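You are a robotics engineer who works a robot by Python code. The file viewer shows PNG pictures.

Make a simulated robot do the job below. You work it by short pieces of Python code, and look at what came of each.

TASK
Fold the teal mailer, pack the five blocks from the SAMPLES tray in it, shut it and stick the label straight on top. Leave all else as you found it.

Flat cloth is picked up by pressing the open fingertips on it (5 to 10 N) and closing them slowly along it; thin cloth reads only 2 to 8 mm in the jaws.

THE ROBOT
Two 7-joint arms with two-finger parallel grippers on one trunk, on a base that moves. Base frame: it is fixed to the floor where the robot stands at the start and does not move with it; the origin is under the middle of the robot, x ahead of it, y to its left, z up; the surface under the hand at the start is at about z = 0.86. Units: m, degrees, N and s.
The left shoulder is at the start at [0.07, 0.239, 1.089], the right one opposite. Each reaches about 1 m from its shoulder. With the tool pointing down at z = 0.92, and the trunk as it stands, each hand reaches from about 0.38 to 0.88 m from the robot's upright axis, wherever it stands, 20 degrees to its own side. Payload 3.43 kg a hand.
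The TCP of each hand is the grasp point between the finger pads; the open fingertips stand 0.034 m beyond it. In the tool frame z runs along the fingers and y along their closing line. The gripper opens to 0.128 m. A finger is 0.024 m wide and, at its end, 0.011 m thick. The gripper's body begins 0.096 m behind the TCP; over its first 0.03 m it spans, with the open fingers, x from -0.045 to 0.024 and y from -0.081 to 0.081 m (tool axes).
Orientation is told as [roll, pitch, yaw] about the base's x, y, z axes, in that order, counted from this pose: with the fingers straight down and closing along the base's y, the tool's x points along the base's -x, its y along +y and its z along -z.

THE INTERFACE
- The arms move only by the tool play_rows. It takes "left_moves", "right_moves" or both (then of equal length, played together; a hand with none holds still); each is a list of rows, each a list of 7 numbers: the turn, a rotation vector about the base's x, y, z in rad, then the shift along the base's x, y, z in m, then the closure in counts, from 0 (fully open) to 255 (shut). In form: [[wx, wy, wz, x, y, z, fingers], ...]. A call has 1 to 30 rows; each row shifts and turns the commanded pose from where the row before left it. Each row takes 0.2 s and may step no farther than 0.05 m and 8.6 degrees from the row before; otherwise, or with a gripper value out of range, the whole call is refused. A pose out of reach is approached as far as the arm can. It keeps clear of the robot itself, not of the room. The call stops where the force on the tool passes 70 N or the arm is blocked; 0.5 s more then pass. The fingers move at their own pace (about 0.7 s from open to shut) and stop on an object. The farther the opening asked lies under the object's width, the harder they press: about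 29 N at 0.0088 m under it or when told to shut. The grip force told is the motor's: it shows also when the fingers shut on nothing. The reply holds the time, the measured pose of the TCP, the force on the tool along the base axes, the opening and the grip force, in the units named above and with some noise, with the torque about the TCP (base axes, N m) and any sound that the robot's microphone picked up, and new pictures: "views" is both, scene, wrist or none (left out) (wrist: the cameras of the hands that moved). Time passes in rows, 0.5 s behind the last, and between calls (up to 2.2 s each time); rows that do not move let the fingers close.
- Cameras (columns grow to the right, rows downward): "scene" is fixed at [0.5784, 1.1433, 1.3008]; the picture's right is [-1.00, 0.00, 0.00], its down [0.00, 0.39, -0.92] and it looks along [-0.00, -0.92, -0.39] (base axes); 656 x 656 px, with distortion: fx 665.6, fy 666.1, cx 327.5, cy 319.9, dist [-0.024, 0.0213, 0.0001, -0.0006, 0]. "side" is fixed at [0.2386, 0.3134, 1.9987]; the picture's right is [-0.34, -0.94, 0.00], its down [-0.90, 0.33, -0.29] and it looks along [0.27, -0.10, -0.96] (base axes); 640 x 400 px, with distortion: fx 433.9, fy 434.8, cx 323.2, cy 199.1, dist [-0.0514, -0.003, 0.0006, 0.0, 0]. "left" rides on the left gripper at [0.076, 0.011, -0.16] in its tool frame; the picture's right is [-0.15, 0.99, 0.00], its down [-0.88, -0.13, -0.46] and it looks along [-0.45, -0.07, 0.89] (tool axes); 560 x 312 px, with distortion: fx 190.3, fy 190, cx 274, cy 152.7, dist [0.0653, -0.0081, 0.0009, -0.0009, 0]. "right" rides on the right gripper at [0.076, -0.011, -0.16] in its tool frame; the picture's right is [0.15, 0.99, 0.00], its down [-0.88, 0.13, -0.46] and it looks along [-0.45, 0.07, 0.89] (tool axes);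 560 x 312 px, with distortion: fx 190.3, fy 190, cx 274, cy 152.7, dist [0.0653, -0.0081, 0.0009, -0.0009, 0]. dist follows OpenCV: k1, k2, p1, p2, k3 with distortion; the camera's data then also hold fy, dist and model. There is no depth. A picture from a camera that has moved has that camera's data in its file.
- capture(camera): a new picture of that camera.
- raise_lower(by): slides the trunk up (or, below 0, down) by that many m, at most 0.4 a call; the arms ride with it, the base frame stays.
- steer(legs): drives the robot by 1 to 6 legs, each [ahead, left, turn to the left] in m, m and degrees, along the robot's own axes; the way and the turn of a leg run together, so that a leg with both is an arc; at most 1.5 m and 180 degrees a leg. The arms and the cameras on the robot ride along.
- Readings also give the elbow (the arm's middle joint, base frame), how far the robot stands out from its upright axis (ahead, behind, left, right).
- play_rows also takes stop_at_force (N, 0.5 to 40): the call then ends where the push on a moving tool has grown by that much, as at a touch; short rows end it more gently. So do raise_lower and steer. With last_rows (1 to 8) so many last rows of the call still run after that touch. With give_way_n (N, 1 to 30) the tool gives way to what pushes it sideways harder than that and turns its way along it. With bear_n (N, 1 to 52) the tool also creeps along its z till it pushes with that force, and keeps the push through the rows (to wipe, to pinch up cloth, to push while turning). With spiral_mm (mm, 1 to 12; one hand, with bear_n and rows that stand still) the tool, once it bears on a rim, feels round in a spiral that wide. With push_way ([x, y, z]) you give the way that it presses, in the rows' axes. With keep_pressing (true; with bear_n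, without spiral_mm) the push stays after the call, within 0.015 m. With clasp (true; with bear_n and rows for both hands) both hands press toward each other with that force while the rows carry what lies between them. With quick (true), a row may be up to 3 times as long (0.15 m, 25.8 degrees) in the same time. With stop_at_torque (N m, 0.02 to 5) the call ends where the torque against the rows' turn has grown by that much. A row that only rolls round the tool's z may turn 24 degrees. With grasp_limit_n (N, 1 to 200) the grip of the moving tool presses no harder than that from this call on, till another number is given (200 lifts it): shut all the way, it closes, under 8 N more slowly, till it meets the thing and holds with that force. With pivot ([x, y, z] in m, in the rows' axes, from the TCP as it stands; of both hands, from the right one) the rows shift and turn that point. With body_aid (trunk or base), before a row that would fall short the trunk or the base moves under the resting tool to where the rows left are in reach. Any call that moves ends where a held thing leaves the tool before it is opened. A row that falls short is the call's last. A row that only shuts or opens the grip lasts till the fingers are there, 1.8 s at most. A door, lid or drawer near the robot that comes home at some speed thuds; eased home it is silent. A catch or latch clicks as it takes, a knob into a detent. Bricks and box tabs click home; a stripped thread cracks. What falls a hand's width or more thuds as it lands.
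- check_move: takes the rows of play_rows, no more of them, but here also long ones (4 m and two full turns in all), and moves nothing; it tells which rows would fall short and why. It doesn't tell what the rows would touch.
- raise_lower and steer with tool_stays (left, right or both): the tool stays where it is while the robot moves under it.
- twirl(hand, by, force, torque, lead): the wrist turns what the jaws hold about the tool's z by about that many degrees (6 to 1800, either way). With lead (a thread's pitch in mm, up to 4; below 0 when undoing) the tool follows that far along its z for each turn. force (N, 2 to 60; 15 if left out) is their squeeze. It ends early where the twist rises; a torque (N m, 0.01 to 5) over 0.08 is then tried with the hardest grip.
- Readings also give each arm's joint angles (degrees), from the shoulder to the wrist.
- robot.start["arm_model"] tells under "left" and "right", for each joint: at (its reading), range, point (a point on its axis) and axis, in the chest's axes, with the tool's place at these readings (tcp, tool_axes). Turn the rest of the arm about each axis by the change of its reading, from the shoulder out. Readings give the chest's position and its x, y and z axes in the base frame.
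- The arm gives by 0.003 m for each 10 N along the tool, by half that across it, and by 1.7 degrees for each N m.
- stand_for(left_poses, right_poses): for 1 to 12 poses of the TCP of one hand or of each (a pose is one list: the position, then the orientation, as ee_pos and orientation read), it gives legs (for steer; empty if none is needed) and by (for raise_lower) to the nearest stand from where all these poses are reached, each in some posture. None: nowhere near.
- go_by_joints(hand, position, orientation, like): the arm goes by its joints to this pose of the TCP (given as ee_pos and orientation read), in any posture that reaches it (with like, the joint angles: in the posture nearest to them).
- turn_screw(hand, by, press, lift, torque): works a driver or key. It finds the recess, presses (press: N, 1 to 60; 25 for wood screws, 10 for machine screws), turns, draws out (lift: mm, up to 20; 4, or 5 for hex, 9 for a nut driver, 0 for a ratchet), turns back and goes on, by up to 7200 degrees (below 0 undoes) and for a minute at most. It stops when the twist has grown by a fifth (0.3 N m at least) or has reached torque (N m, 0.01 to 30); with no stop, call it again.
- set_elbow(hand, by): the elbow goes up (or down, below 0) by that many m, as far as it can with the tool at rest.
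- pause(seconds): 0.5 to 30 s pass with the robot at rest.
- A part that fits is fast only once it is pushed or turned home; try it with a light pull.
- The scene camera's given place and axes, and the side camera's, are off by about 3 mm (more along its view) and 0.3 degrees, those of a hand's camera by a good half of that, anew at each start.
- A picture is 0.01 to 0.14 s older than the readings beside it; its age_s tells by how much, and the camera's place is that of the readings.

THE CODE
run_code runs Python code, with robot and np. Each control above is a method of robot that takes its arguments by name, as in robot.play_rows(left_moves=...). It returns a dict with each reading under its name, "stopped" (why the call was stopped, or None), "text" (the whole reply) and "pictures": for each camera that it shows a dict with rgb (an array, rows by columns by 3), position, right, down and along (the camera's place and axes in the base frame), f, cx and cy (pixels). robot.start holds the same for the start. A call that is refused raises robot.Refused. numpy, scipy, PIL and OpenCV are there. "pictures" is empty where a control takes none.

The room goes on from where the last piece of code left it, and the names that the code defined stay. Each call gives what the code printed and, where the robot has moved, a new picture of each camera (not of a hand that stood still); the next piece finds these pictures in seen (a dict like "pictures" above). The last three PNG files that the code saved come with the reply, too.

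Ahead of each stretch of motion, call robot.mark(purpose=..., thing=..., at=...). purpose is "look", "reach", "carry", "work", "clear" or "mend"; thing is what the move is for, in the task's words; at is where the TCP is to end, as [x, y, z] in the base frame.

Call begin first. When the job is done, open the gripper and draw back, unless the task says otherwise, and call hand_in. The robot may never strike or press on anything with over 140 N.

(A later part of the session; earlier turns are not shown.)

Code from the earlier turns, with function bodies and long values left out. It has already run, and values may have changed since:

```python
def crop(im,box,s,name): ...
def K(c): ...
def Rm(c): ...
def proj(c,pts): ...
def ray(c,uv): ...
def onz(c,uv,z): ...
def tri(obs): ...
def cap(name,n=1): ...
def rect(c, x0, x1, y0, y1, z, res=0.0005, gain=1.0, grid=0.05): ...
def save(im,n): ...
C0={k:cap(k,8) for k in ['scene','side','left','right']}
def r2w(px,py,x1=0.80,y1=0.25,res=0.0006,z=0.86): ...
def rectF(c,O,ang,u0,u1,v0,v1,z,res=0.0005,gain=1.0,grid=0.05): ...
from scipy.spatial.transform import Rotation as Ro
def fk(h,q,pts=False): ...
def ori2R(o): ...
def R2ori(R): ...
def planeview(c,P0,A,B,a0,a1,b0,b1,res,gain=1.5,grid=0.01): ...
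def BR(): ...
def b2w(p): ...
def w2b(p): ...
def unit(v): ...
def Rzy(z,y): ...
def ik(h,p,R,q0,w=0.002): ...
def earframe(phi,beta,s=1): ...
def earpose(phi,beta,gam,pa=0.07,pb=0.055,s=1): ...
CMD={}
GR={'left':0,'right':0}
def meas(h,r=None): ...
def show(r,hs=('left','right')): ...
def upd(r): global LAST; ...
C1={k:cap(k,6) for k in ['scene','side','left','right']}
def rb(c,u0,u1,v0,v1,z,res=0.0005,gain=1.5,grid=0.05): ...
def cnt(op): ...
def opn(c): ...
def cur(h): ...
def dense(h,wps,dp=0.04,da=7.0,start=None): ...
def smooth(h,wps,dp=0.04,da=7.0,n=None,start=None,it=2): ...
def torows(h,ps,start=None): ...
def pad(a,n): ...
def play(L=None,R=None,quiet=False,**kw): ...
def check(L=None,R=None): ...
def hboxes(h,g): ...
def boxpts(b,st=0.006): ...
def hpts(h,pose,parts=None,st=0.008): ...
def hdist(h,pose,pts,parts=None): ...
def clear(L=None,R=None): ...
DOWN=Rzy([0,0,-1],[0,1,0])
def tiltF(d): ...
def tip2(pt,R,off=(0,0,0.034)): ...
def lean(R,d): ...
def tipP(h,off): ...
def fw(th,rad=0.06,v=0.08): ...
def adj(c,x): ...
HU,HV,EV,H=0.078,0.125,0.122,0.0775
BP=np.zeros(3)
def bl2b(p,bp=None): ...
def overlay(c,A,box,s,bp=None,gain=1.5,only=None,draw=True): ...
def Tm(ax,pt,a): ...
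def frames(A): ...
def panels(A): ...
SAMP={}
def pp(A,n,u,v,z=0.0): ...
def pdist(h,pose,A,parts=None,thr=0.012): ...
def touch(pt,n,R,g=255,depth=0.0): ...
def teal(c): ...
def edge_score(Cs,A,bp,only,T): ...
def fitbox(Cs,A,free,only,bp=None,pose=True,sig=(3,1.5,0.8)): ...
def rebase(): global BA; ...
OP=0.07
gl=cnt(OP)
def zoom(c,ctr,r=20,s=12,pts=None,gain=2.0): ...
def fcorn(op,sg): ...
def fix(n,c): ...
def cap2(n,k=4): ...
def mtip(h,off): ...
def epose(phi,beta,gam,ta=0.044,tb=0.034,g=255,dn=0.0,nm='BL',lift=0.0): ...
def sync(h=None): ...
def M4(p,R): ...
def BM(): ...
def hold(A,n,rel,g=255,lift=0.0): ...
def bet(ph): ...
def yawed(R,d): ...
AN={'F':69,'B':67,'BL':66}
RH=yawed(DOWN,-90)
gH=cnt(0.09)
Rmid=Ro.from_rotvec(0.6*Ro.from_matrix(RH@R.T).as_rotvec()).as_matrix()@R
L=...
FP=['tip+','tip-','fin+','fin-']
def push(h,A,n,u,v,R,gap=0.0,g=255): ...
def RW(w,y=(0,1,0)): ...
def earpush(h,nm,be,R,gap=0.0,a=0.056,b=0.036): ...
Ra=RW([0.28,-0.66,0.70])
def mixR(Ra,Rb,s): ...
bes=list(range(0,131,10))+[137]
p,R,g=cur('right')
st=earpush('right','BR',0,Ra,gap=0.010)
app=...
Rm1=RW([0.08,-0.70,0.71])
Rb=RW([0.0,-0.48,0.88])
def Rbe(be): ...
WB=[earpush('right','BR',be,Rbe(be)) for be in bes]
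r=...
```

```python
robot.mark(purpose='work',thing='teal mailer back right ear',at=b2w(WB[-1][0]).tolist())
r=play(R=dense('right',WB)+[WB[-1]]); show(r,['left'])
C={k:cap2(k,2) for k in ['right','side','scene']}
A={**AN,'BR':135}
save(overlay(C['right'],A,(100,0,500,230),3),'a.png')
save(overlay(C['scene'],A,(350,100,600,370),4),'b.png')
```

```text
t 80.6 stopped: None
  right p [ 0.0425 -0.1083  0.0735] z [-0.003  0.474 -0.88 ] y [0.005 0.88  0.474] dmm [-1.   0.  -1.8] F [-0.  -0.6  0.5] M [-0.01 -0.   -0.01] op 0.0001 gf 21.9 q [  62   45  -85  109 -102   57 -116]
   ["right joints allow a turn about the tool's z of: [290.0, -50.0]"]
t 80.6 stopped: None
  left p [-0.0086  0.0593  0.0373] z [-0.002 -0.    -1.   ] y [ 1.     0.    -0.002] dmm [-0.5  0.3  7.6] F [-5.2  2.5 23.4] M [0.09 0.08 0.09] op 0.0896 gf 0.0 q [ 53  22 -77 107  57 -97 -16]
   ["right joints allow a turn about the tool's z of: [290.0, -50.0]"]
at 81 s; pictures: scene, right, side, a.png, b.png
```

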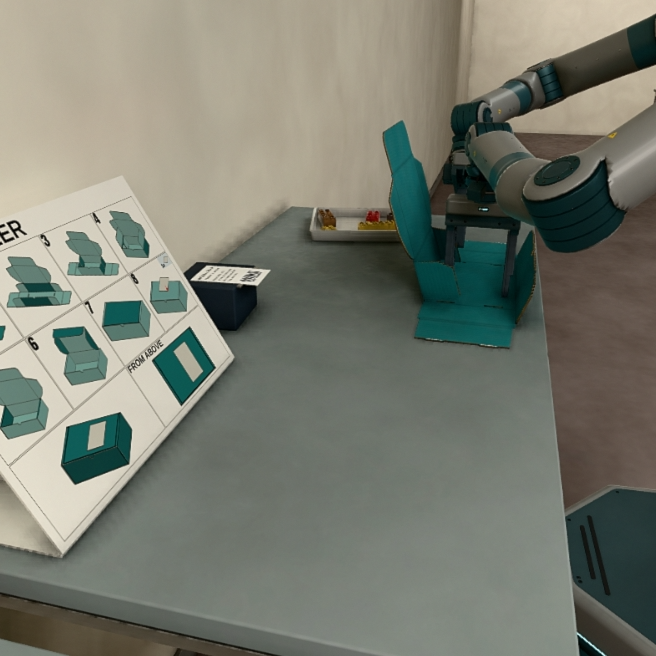

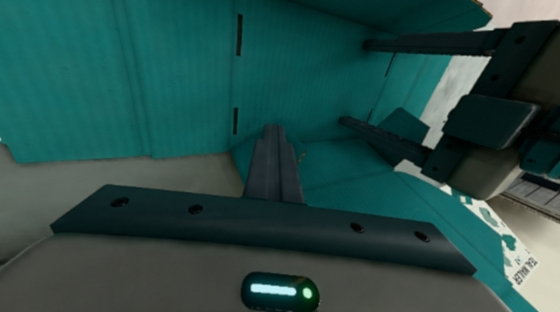

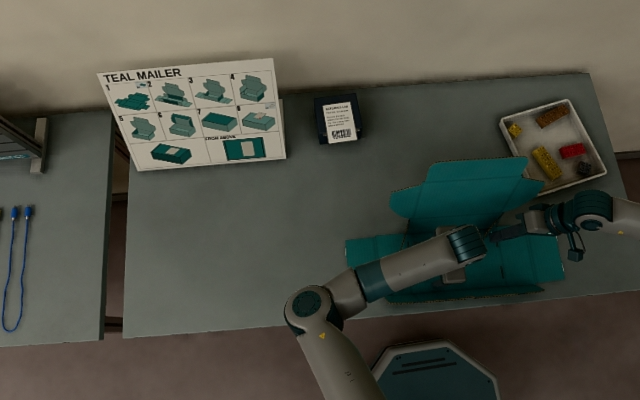

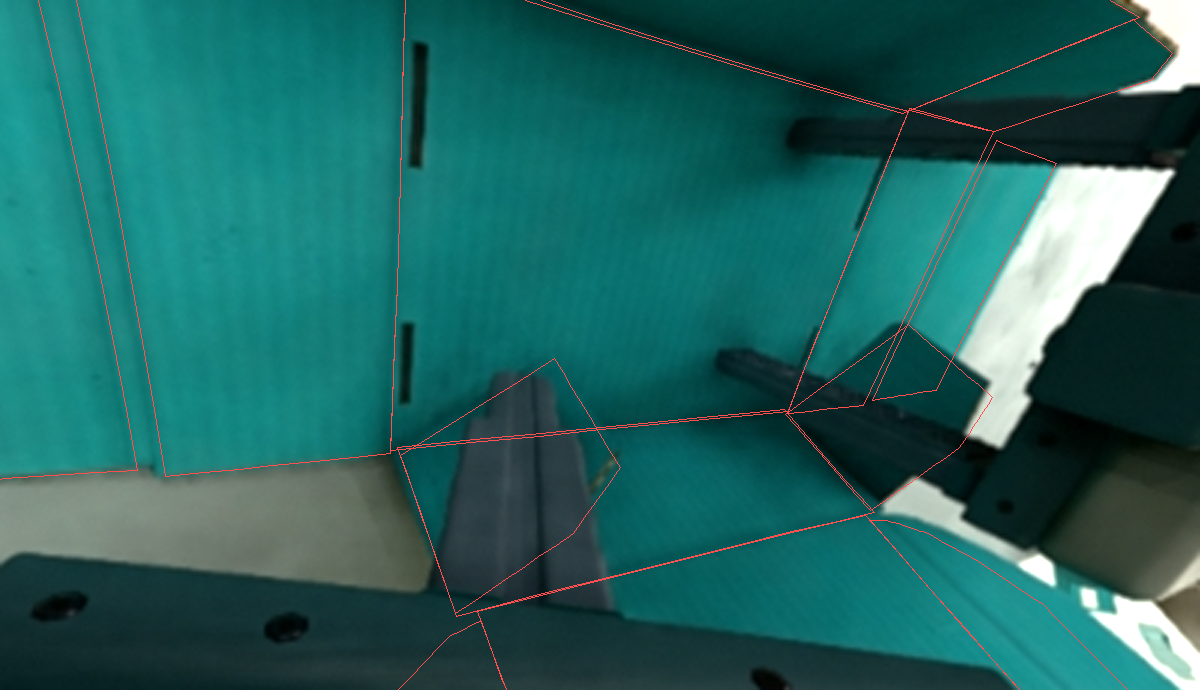

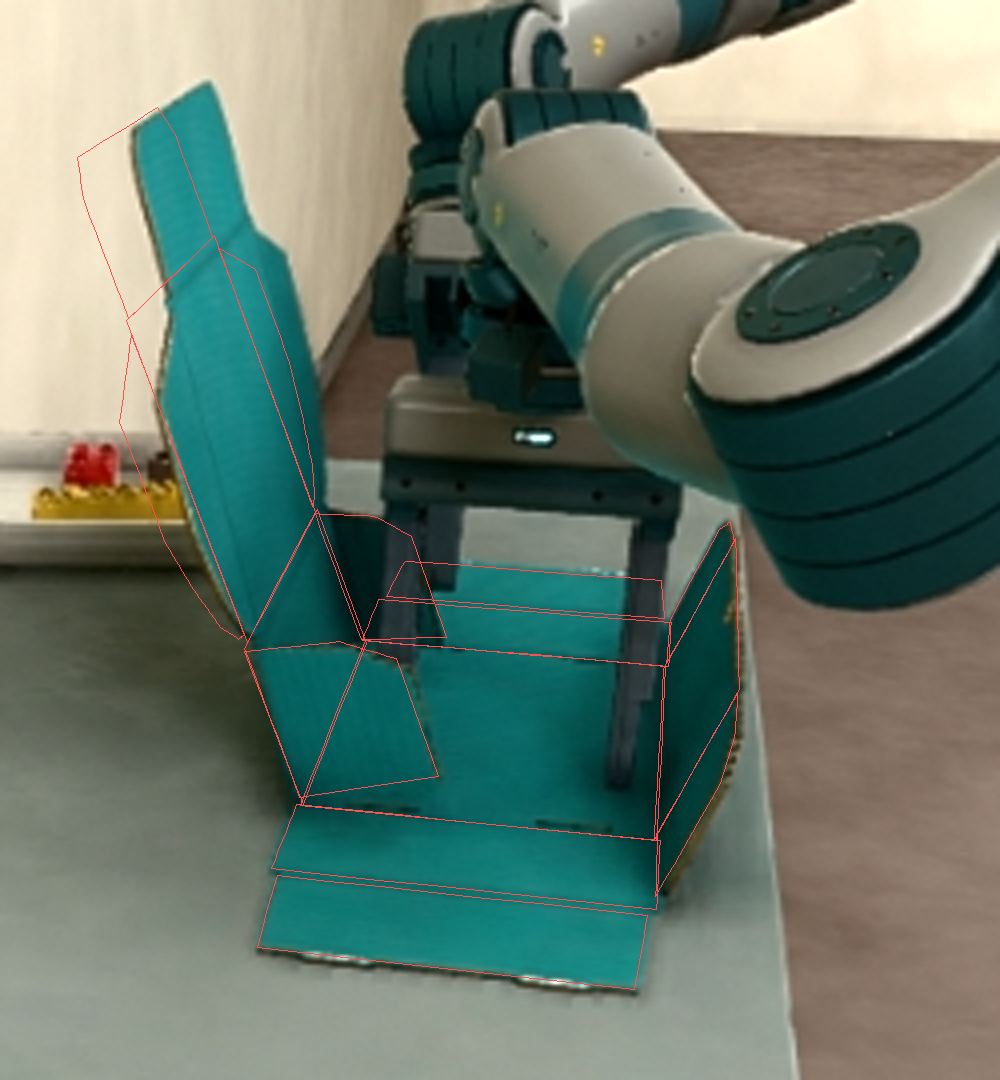

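```python
AN['BR']=67
Rfa=RW([-0.33,-0.55,0.77]); Rfb=RW([-0.03,-0.48,0.88])
besF=list(range(0,131,10))+[138]
WF=[earpush('right','FR',be,mixR(Rfa,Rfb,be/110)) for be in besF]
stF=earpush('right','FR',0,Rfa,gap=0.010)
app=smooth('right',[WB[12],WB[10],(WB[8][0]+[-0.035,-0.015,0],Rb,255),([-0.04,-0.245,0.07],mixR(Rb,Rfa,0.5),255),(stF[0]+[-0.002,-0.045,0.0],Rfa,255),stF],dp=0.028,it=1)
print([pdist('right',w,AN) for w in app])
for be,w in zip(besF,WF): print(be,w[0].round(3),pdist('right',w,{**AN,'FR':be}))
clear(R=app+WF); check(R=app+WF)
```

```text
[{'BR': (-0.006, 'fin-')}, {'BR': (-0.0065, 'tip-')}, {'BR': (0.0015, 'tip+')}, {}, {}, {}, {}, {}, {}, {'FR': (0.0115, 'tip+')}, {'FR': (0.01, 'tip-')}]
0 [-0.115 -0.196  0.057] {'FR': (0.0002, 'tip-')}
10 [-0.104 -0.202  0.057] {'FR': (0.0004, 'tip+')}
20 [-0.094 -0.202  0.06 ] {'FR': (0.0003, 'tip+')}
30 [-0.085 -0.199  0.063] {'FR': (0.0003, 'tip+')}
40 [-0.076 -0.193  0.067] {'FR': (0.0004, 'tip+')}
50 [-0.069 -0.187  0.07 ] {'FR': (0.0004, 'tip+')}
60 [-0.063 -0.179  0.073] {'FR': (0.0004, 'tip+')}
70 [-0.058 -0.17   0.076] {'FR': (0.0005, 'tip+')}
80 [-0.052 -0.161  0.078] {'FR': (0.0006, 'tip+')}
90 [-0.041 -0.15   0.08 ] {'FR': (0.0001, 'tip+')}
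100 [-0.032 -0.141  0.08 ] {'FR': (0.0005, 'tip+')}
110 [-0.03  -0.131  0.08 ] {'FR': (0.0002, 'tip+')}
120 [-0.034 -0.122  0.078] {'FR': (0.0003, 'tip+')}
130 [-0.038 -0.113  0.076] {'FR': (0.0004, 'tip+')}
138 [-0.043 -0.108  0.075] {'FR': (0.0004, 'tip+')}
hand-hand (0.0982, 'body') row 25 lowest body {'left': np.float64(0.125), 'right': np.float64(0.077)}
check(26): every row is in reach
at 81 s; pictures: scene, side
```

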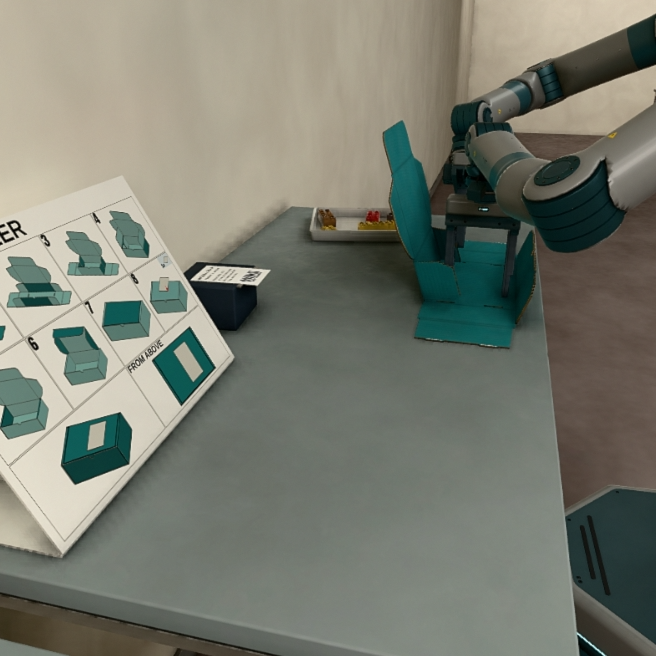

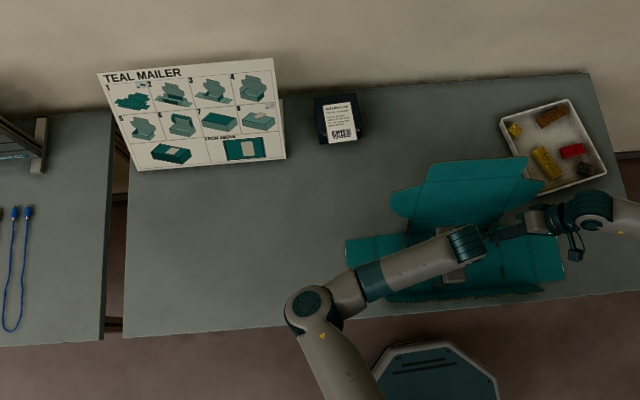

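```python
robot.mark(purpose='reach',thing='teal mailer front right ear',at=b2w(stF[0]).tolist())
r=play(R=app)
if not r['stopped']:
    robot.mark(purpose='work',thing='teal mailer front right ear',at=b2w(WF[-1][0]).tolist())
    r=play(R=dense('right',WF)+[WF[-1]]); show(r,['left'])
C={k:cap2(k,2) for k in ['right','side','scene']}
A={**AN,'FR':135}
save(overlay(C['right'],A,(100,0,500,230),3),'a.png')
save(overlay(C['scene'],A,(350,100,600,370),4),'b.png')
```

```text
t 83.4 stopped: None
  right p [-0.1251 -0.1966  0.049 ] z [ 0.328  0.55  -0.768] y [-0.209  0.835  0.508] dmm [-0.3 -1.  -4.3] F [-0.3  0.4  0.1] M [0. 0. 0.] op 0.0001 gf 21.1 q [  32   69  -82  139 -159   40  -97]
   ["right joints allow a turn about the tool's z of: [360.0, -80.0]"]
t 86.8 stopped: None
  right p [-0.043  -0.1086  0.0722] z [ 0.027  0.48  -0.877] y [-0.017  0.877  0.48 ] dmm [ 0.4 -1.  -2.4] F [ 1.1 -0.5  0. ] M [ 0.01  0.   -0.02] op 0.0001 gf 21.0 q [  56   50  -84  125 -115   57 -103]
   ["right joints allow a turn about the tool's z of: [310.0, -110.0]"]
t 86.8 stopped: None
  left p [-0.0083  0.0592  0.0373] z [-0.002 -0.    -1.   ] y [ 1.     0.    -0.002] dmm [-0.3  0.3  7.6] F [-5.8  2.4 22.9] M [0.08 0.09 0.01] op 0.0896 gf 0.1 q [ 53  22 -77 107  57 -97 -16]
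   ["right joints allow a turn about the tool's z of: [310.0, -110.0]"]
at 87 s; pictures: scene, right, side, a.png, b.png
```

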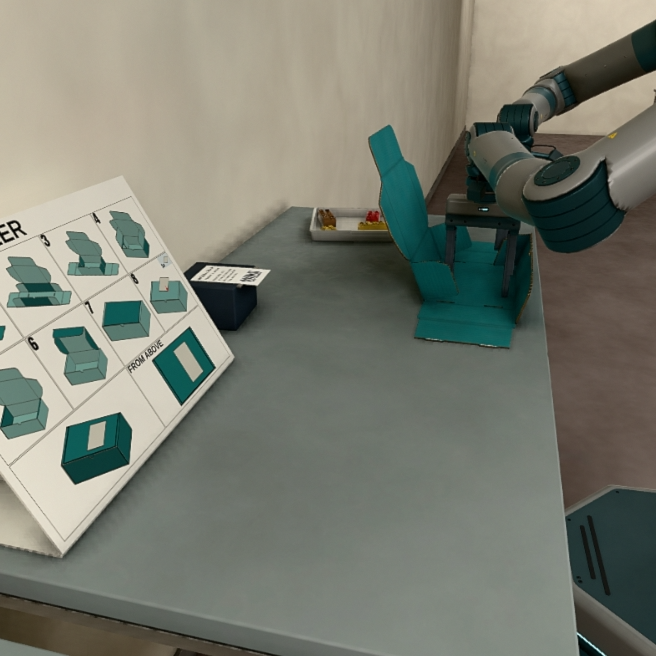

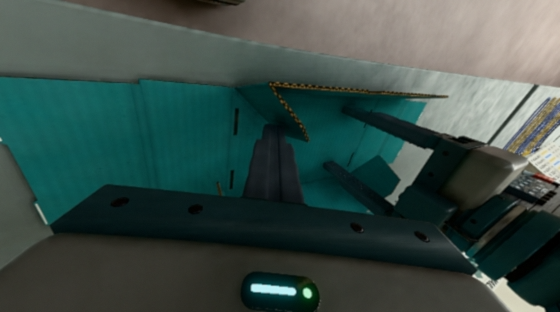

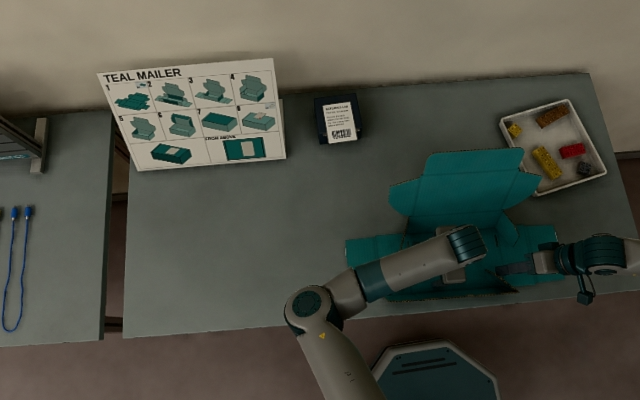

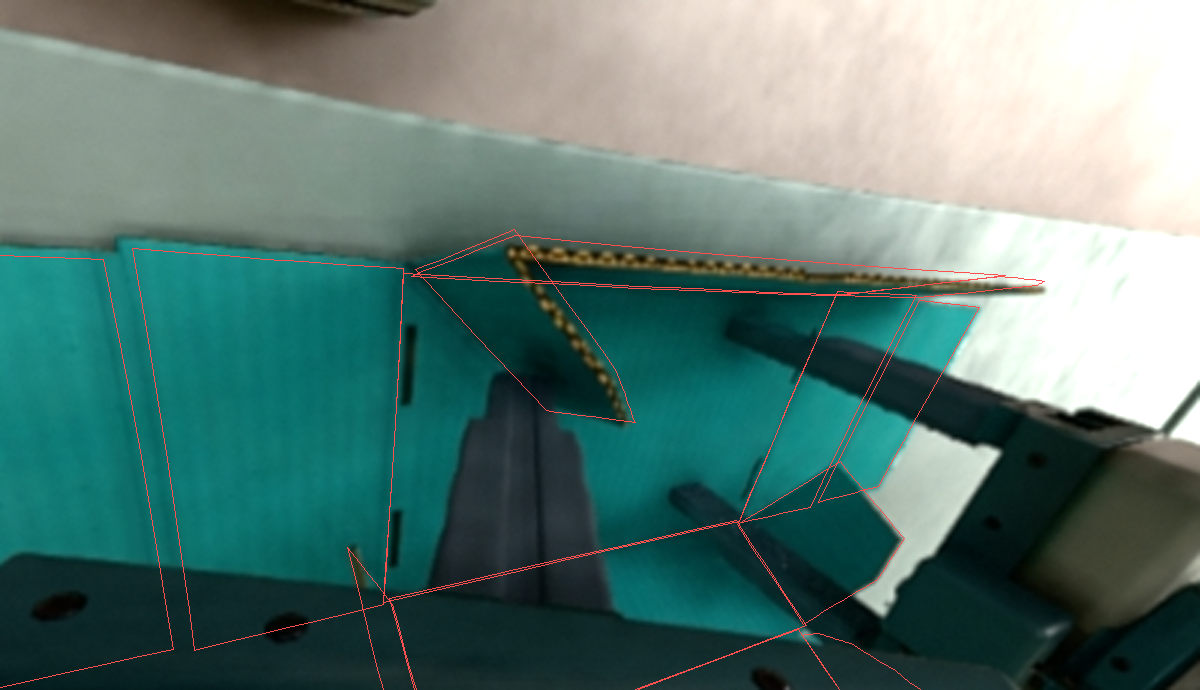

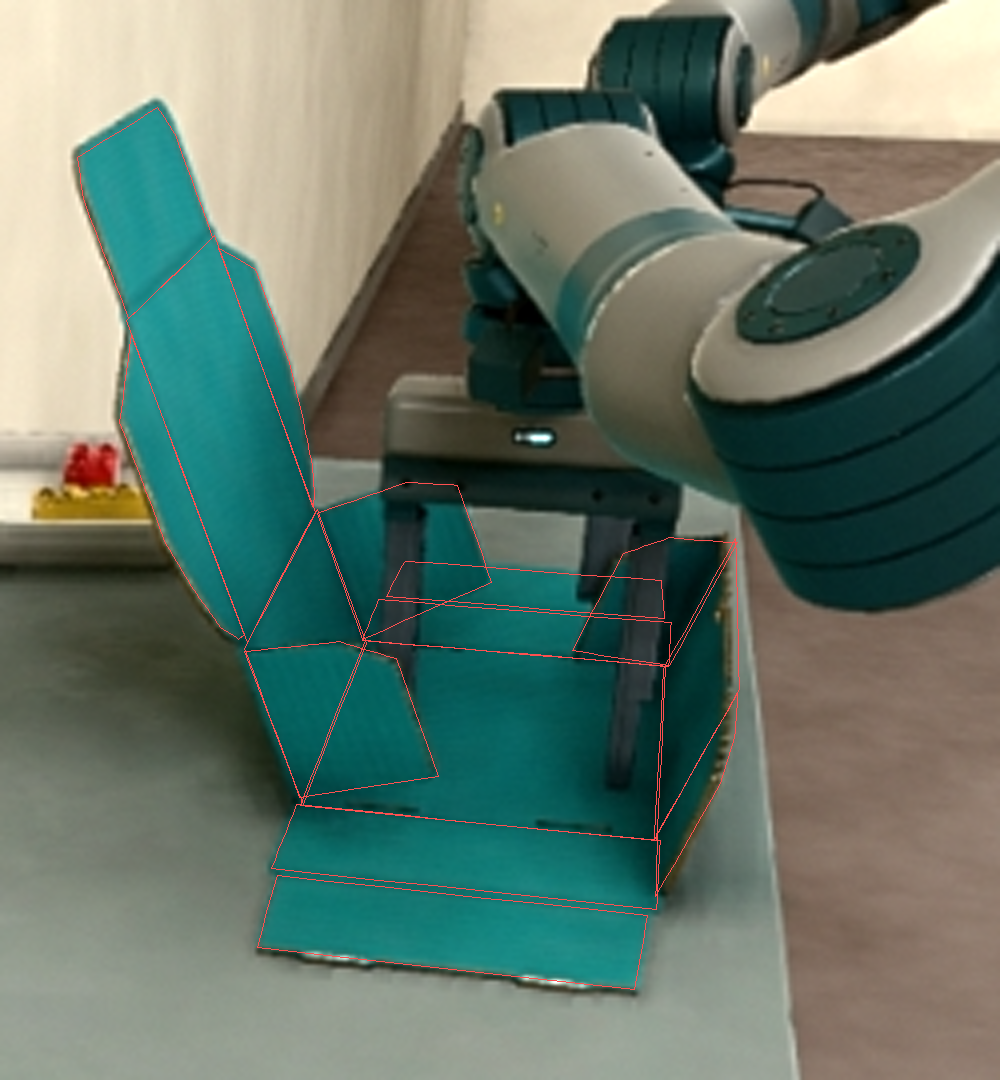

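```python
_torows0=torows
def quant(h,ps):
    """keep changes of the opening at 0 or >= 3.5 mm a row"""
    g=GR[h]; out=[]; gs=[p[2] for p in ps]
    for i,(p,R,t) in enumerate(ps):
        rest=gs[i:]; nxt=next((x for x in rest if abs(x-t)>1e-6),None)
        j=i
        while j+1<len(gs) and (gs[j+1]-gs[j])*(t-g)>1e-9: j+=1
        end=gs[j]
        if abs(t-g)>=7:
            g=end if abs(end-t)<7 else t
        out.append((p,R,g))
    if abs(out[-1][2]-gs[-1])>1e-6 and gs[-1]==255: out[-1]=(out[-1][0],out[-1][1],255)
    return out
_play0=play
def play(L=None,R=None,**kw): return _play0(quant('left',L) if L else None,quant('right',R) if R else None,**kw)
AN['FR']=67
RlR=lean(DOWN,-3.5); OFFR=(0,-OP/2,0.034)
app=smooth('right',[WF[12],WF[10],(WF[8][0]+[0.03,-0.02,0],Rfb,255),([0,-0.235,0.075],lean(DOWN,-15),cnt(0.03)),(tip2([0,-0.290,0.025],RlR,OFFR),RlR,gl),(tip2([0,-0.290,0.007],RlR,OFFR),RlR,gl)],dp=0.026,it=1)
print([pdist('right',w,AN) for w in app]); check(R=app)
robot.mark(purpose='reach',thing='teal mailer right side flap',at=b2w(tip2([0,-0.284,0.0],RlR,OFFR)).tolist())
r=play(R=app+[app[-1]]); print(mtip('right',OFFR))
C={k:cap2(k,3) for k in ['right','side','scene']}
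save(rb(C['right'],-0.12,0.10,-0.34,0.0,0.003,0.0003,1.6,0.02),'a.png')
save(overlay(C['right'],AN,(150,0,550,230),3),'b.png')
```

```text
[{'FR': (-0.0041, 'fin-')}, {'FR': (-0.0065, 'tip-')}, {'FR': (-0.0028, 'tip+')}, {}, {}, {}, {}, {'SR': (0.0109, 'tip+'), 'IR': (0.0066, 'tip-')}]
check(8): every row is in reach
t 89.0 stopped: None
  right p [ 2.000e-04 -2.573e-01  3.830e-02] z [-0.002  0.061 -0.998] y [0.002 0.998 0.061] dmm [ 0.2 -0.2 -4.8] F [0.4 0.5 1.3] M [-0.01  0.01 -0.01] op 0.0706 gf 0.1 q [  62   54  -90  116 -114   74 -111]
   ["right joints allow a turn about the tool's z of: [310.0, -60.0]"]
[ 1.21211000e-04 -2.90205473e-01  2.22677291e-03]
at 89 s; pictures: scene, right, side, a.png, b.png
```

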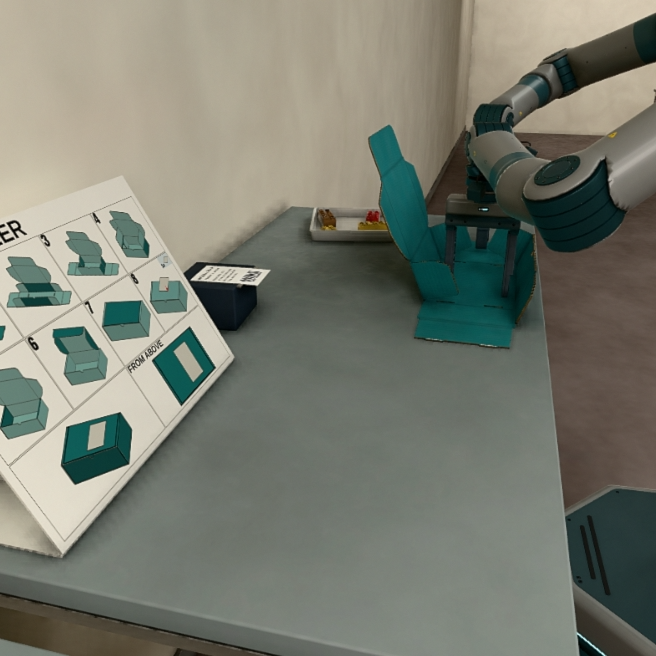

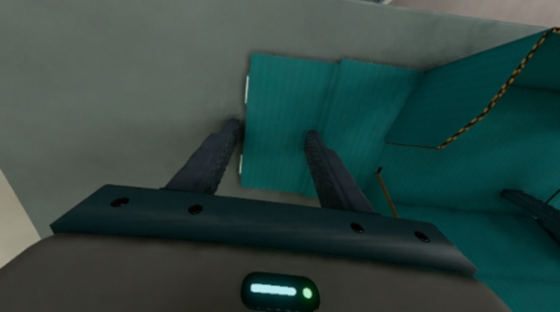

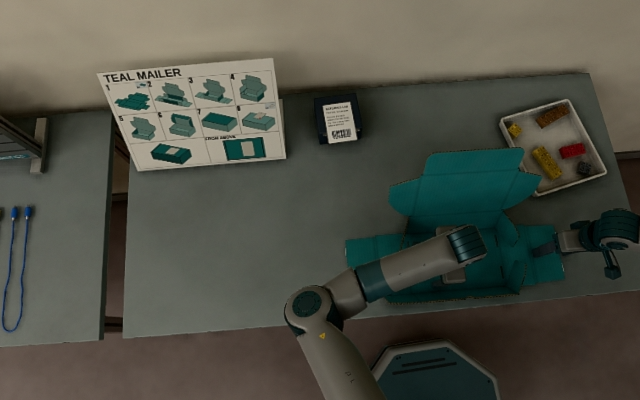

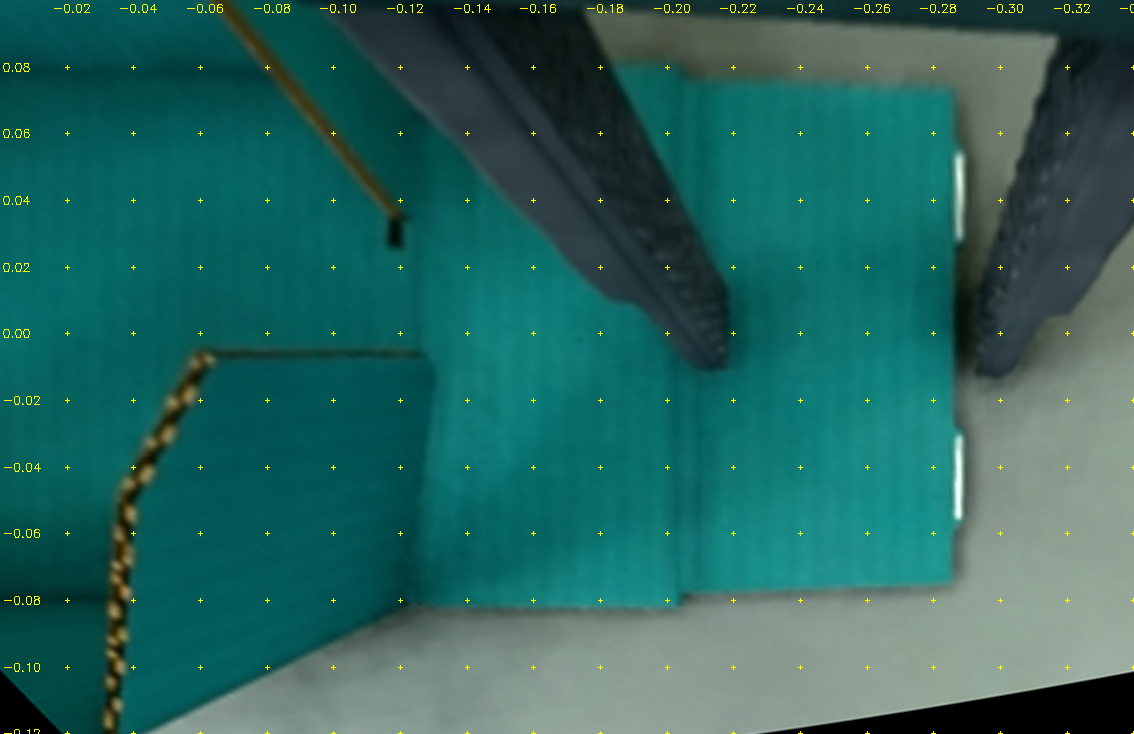

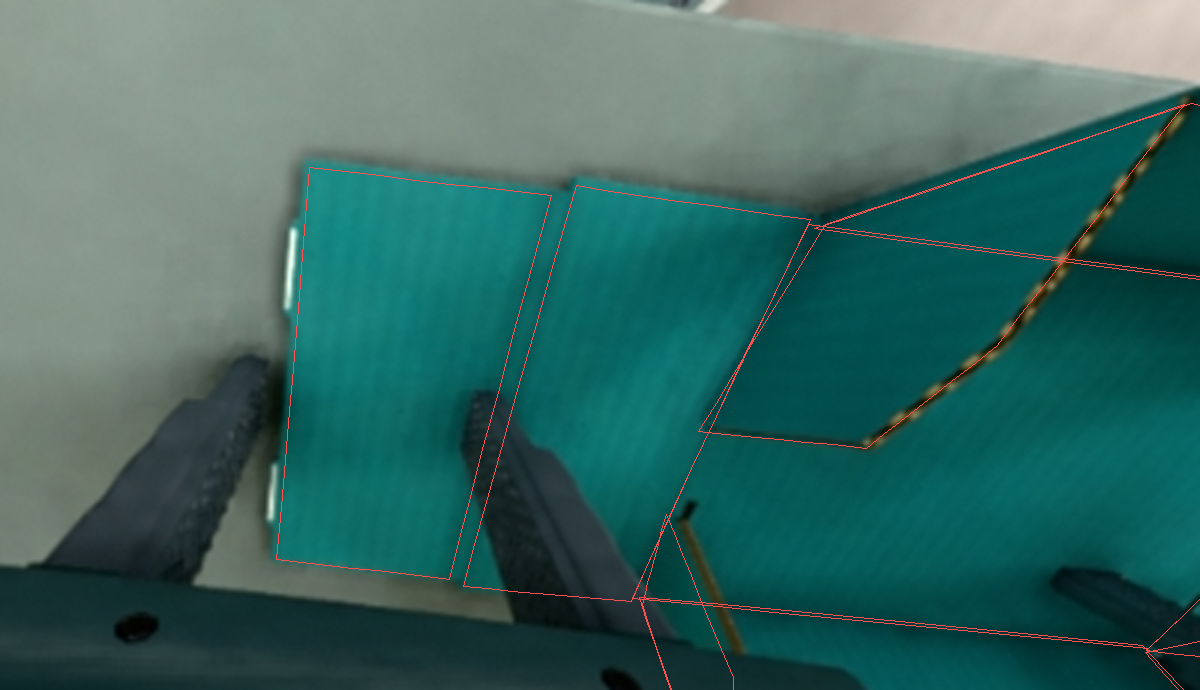

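```python
CMD['right']=meas('right'); p,R,g=cur('right')
Rr_=[(p+[0,0.001,-0.002],R,g),(p+[0,0.003,-0.003],R,g),(p+[0,0.0055,-0.003],R,g),(p+[0,0.0075,-0.003],R,g),(p+[0,0.009,-0.003],R,g)]
robot.mark(purpose='work',thing='teal mailer right side flap',at=b2w(Rr_[-1][0]).tolist())
r=play(R=Rr_+[Rr_[-1]]*2); print(mtip('right',OFFR)); show(r,['left'])
c=cap2('right',3); save(rb(c,-0.06,0.06,-0.34,-0.18,0.003,0.00015,1.6,0.02),'a.png')
```

```text
t 90.5 stopped: None
  right p [ 0.0005 -0.2496  0.0375] z [ 0.     0.054 -0.999] y [0.002 0.999 0.054] dmm [ 0.3 -1.2  2.2] F [ 1.6 -4.1  0.8] M [-0.23 -0.03  0.07] op 0.0714 gf 2.3 q [  62   53  -90  116 -114   75 -110]
   ["right joints allow a turn about the tool's z of: [310.0, -60.0]"]
[ 0.00046403 -0.2826822   0.00165699]
t 90.5 stopped: None
  left p [-0.0083  0.0591  0.0373] z [-0.002  0.002 -1.   ] y [ 1.     0.    -0.002] dmm [-0.3  0.2  7.6] F [-5.7  3.7 24.1] M [0.12 0.13 0.01] op 0.0896 gf 0.0 q [ 53  22 -77 107  57 -97 -16]
   ["right joints allow a turn about the tool's z of: [310.0, -60.0]"]
at 91 s; pictures: scene, right, side, a.png
```

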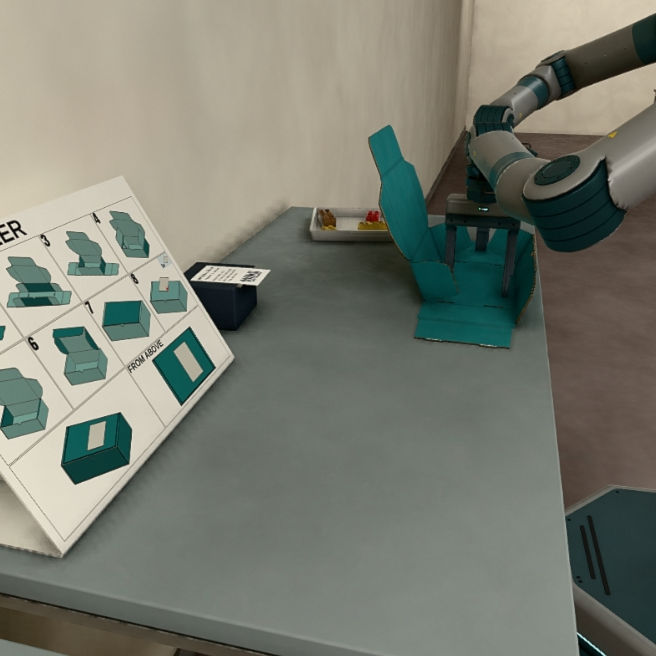

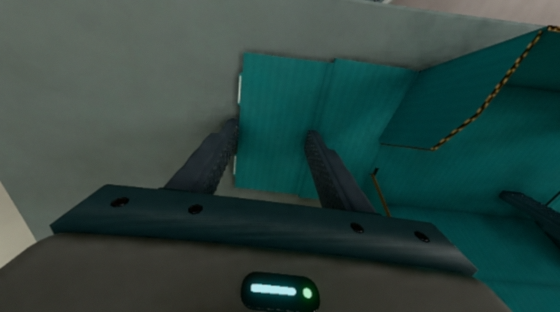

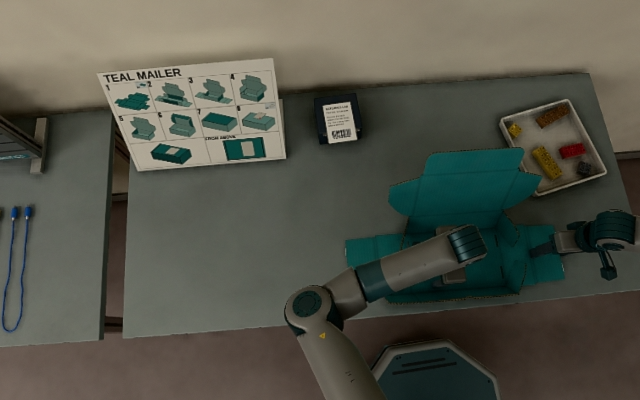

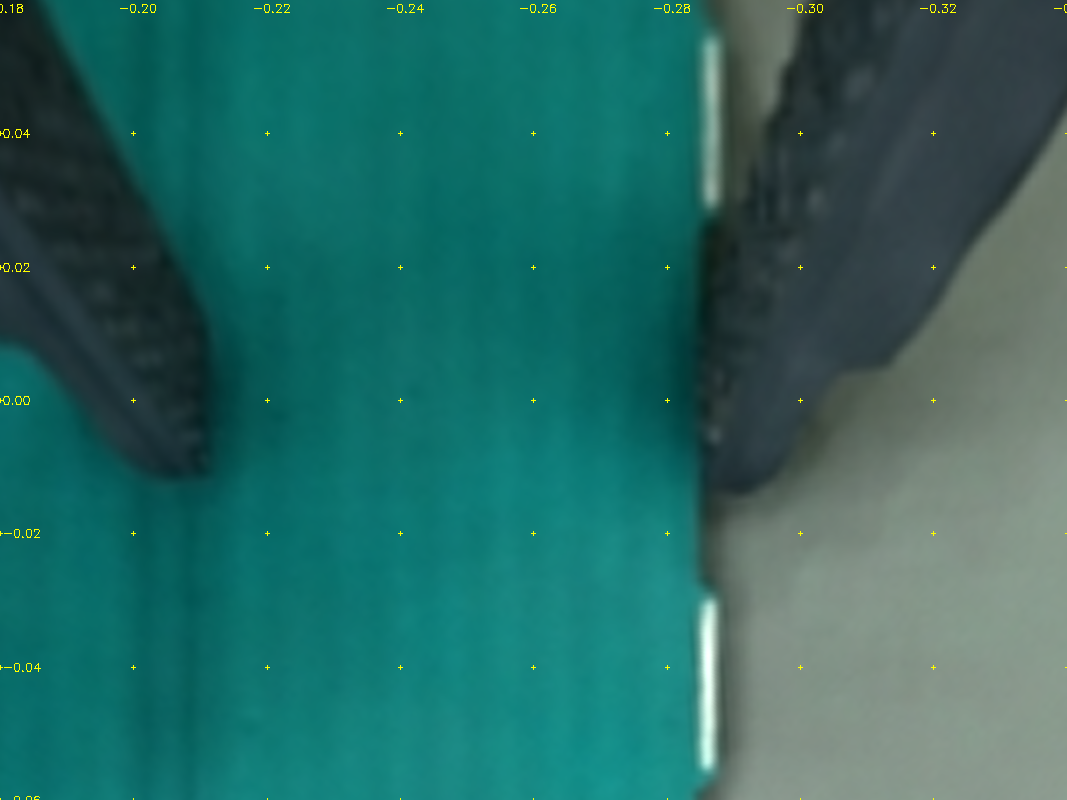

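```python
def edgearc(h,sn,y0,psis,dl,R,g,off,zc=0.0):
    s=1 if sn=='L' else -1; out=[]
    for ps in psis:
        M=frames({'I'+sn:ps})['I'+sn]; d=np.interp(ps,*dl)
        out.append((tip2(bl2b((M@np.array([0,s*(y0-d),0.001,1]))[:3])+[0,0,zc],R,off),R,g))
    return out
p,R,g=cur('right'); print(p+R@np.array(OFFR))
Rr_=[(p+[0,-0.0005,-0.0015],R,g),(p+[0,0,-0.002],R,g)]+edgearc('right','R',0.2845,[0,2,5,9,14,20,26,32,39,46,53,60,67,74,81,88,94],([0,30,90],[0.0036,0.0045,0.0055]),R,g,OFFR,zc=-0.0008)
print([pdist('right',w,{**AN,'IR':94}) for w in Rr_[-3:]]); check(R=Rr_)
robot.mark(purpose='work',thing='teal mailer right inner wall',at=b2w(Rr_[-1][0]).tolist())
r=play(R=Rr_); print(mtip('right',OFFR))
C={k:cap2(k,2) for k in ['right','scene']}
save(overlay(C['right'],{**AN,'IR':94},(150,0,550,230),3),'a.png')
save(overlay(C['scene'],{**AN,'IR':94},(380,150,580,370),4),'b.png')
```

```text
[ 1.21211000e-04 -2.81205473e-01 -7.73227087e-04]
[{}, {'IR': (0.0066, 'tip-')}, {'IR': (-0.001, 'tip-')}]
check(19): every row is in reach
t 94.9 stopped: None
  right p [-0.001  -0.1708  0.1147] z [-0.002  0.063 -0.998] y [0.002 0.998 0.063] dmm [-1.1 -0.2  2.9] F [ 0.1  0.1 -0.3] M [0.04 0.01 0.01] op 0.0706 gf 0.2 q [  69   44  -86  121 -108   85 -100]
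   ["right joints allow a turn about the tool's z of: [280.0, -70.0]"]
[-0.0011493  -0.20357691  0.07856948]
at 95 s; pictures: scene, right, side, a.png, b.png
```

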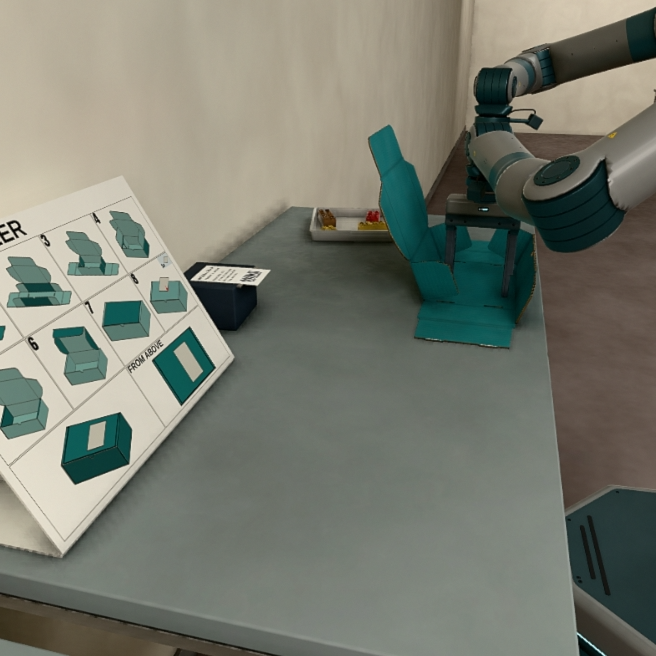

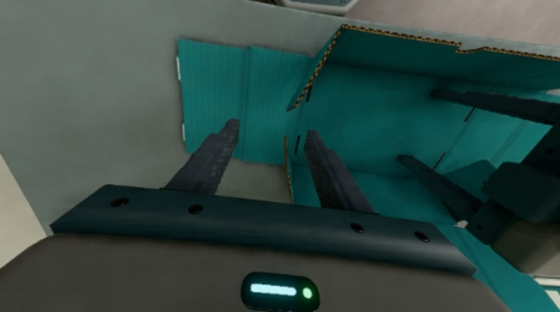

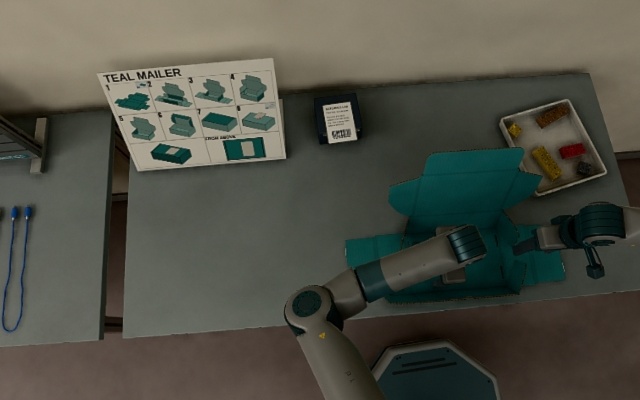

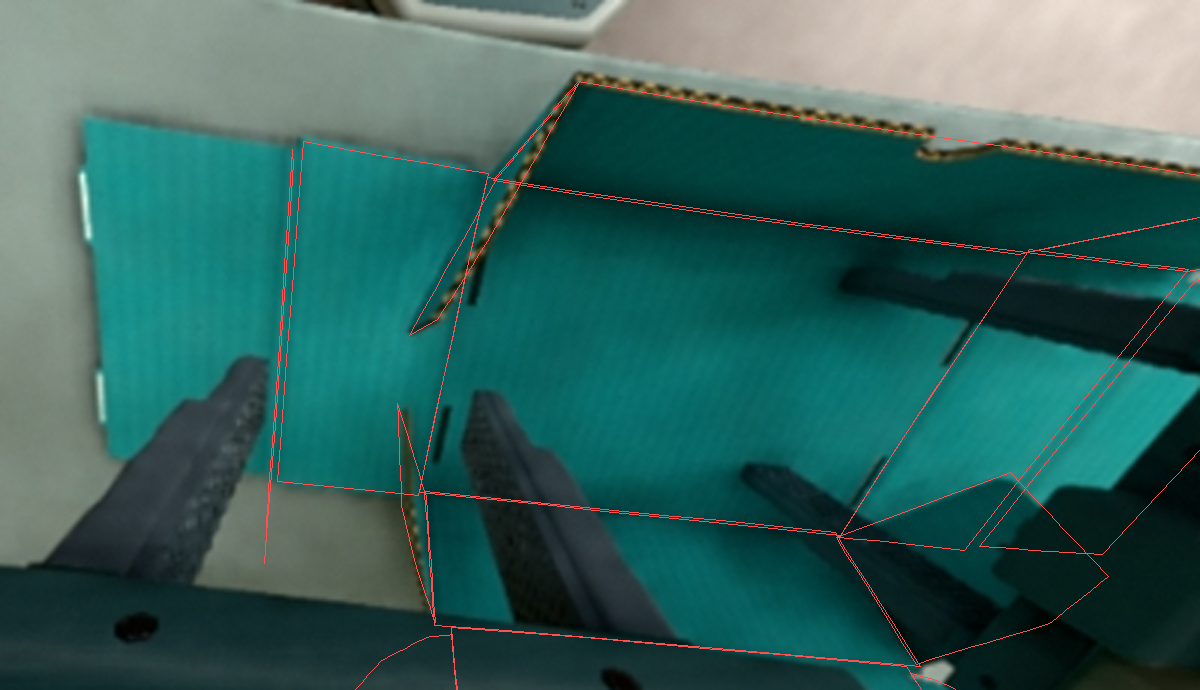

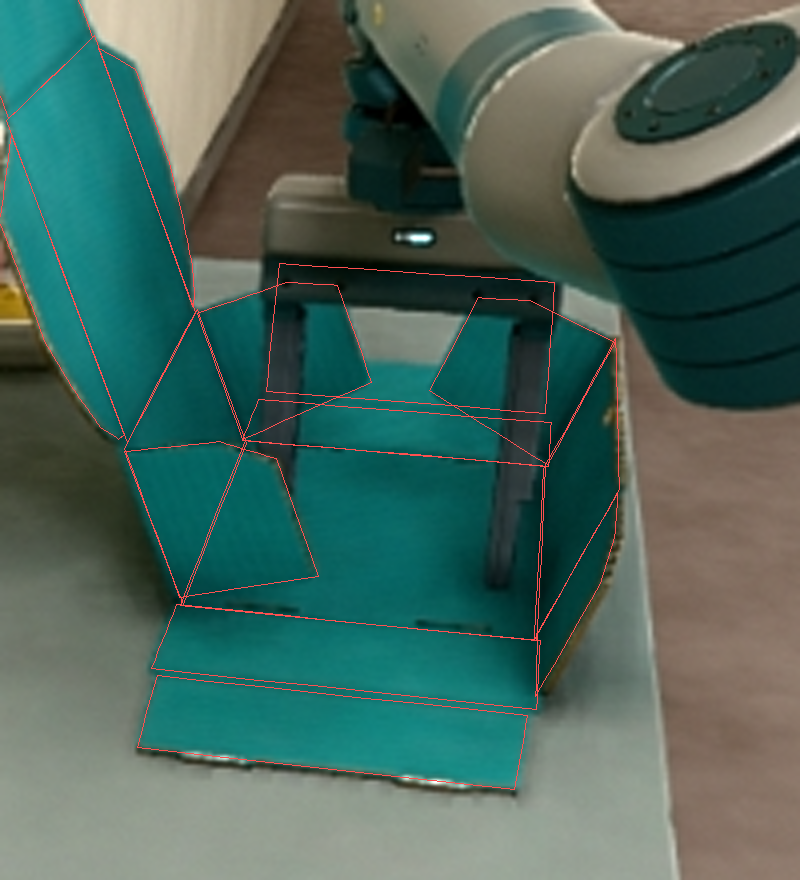

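```python
C={k:cap2(k,5) for k in ['right','scene','side']}
save(overlay(C['scene'],AN,(430,220,540,280),10),'a.png')
save(overlay(C['right'],AN,(160,20,330,190),6),'b.png')
save(overlay(C0['scene'] if False else fix('scene',C1['scene']),{},(430,220,540,280),10,draw=False),'c.png')
```

```text
at 95 s; pictures: a.png, b.png, c.png
```

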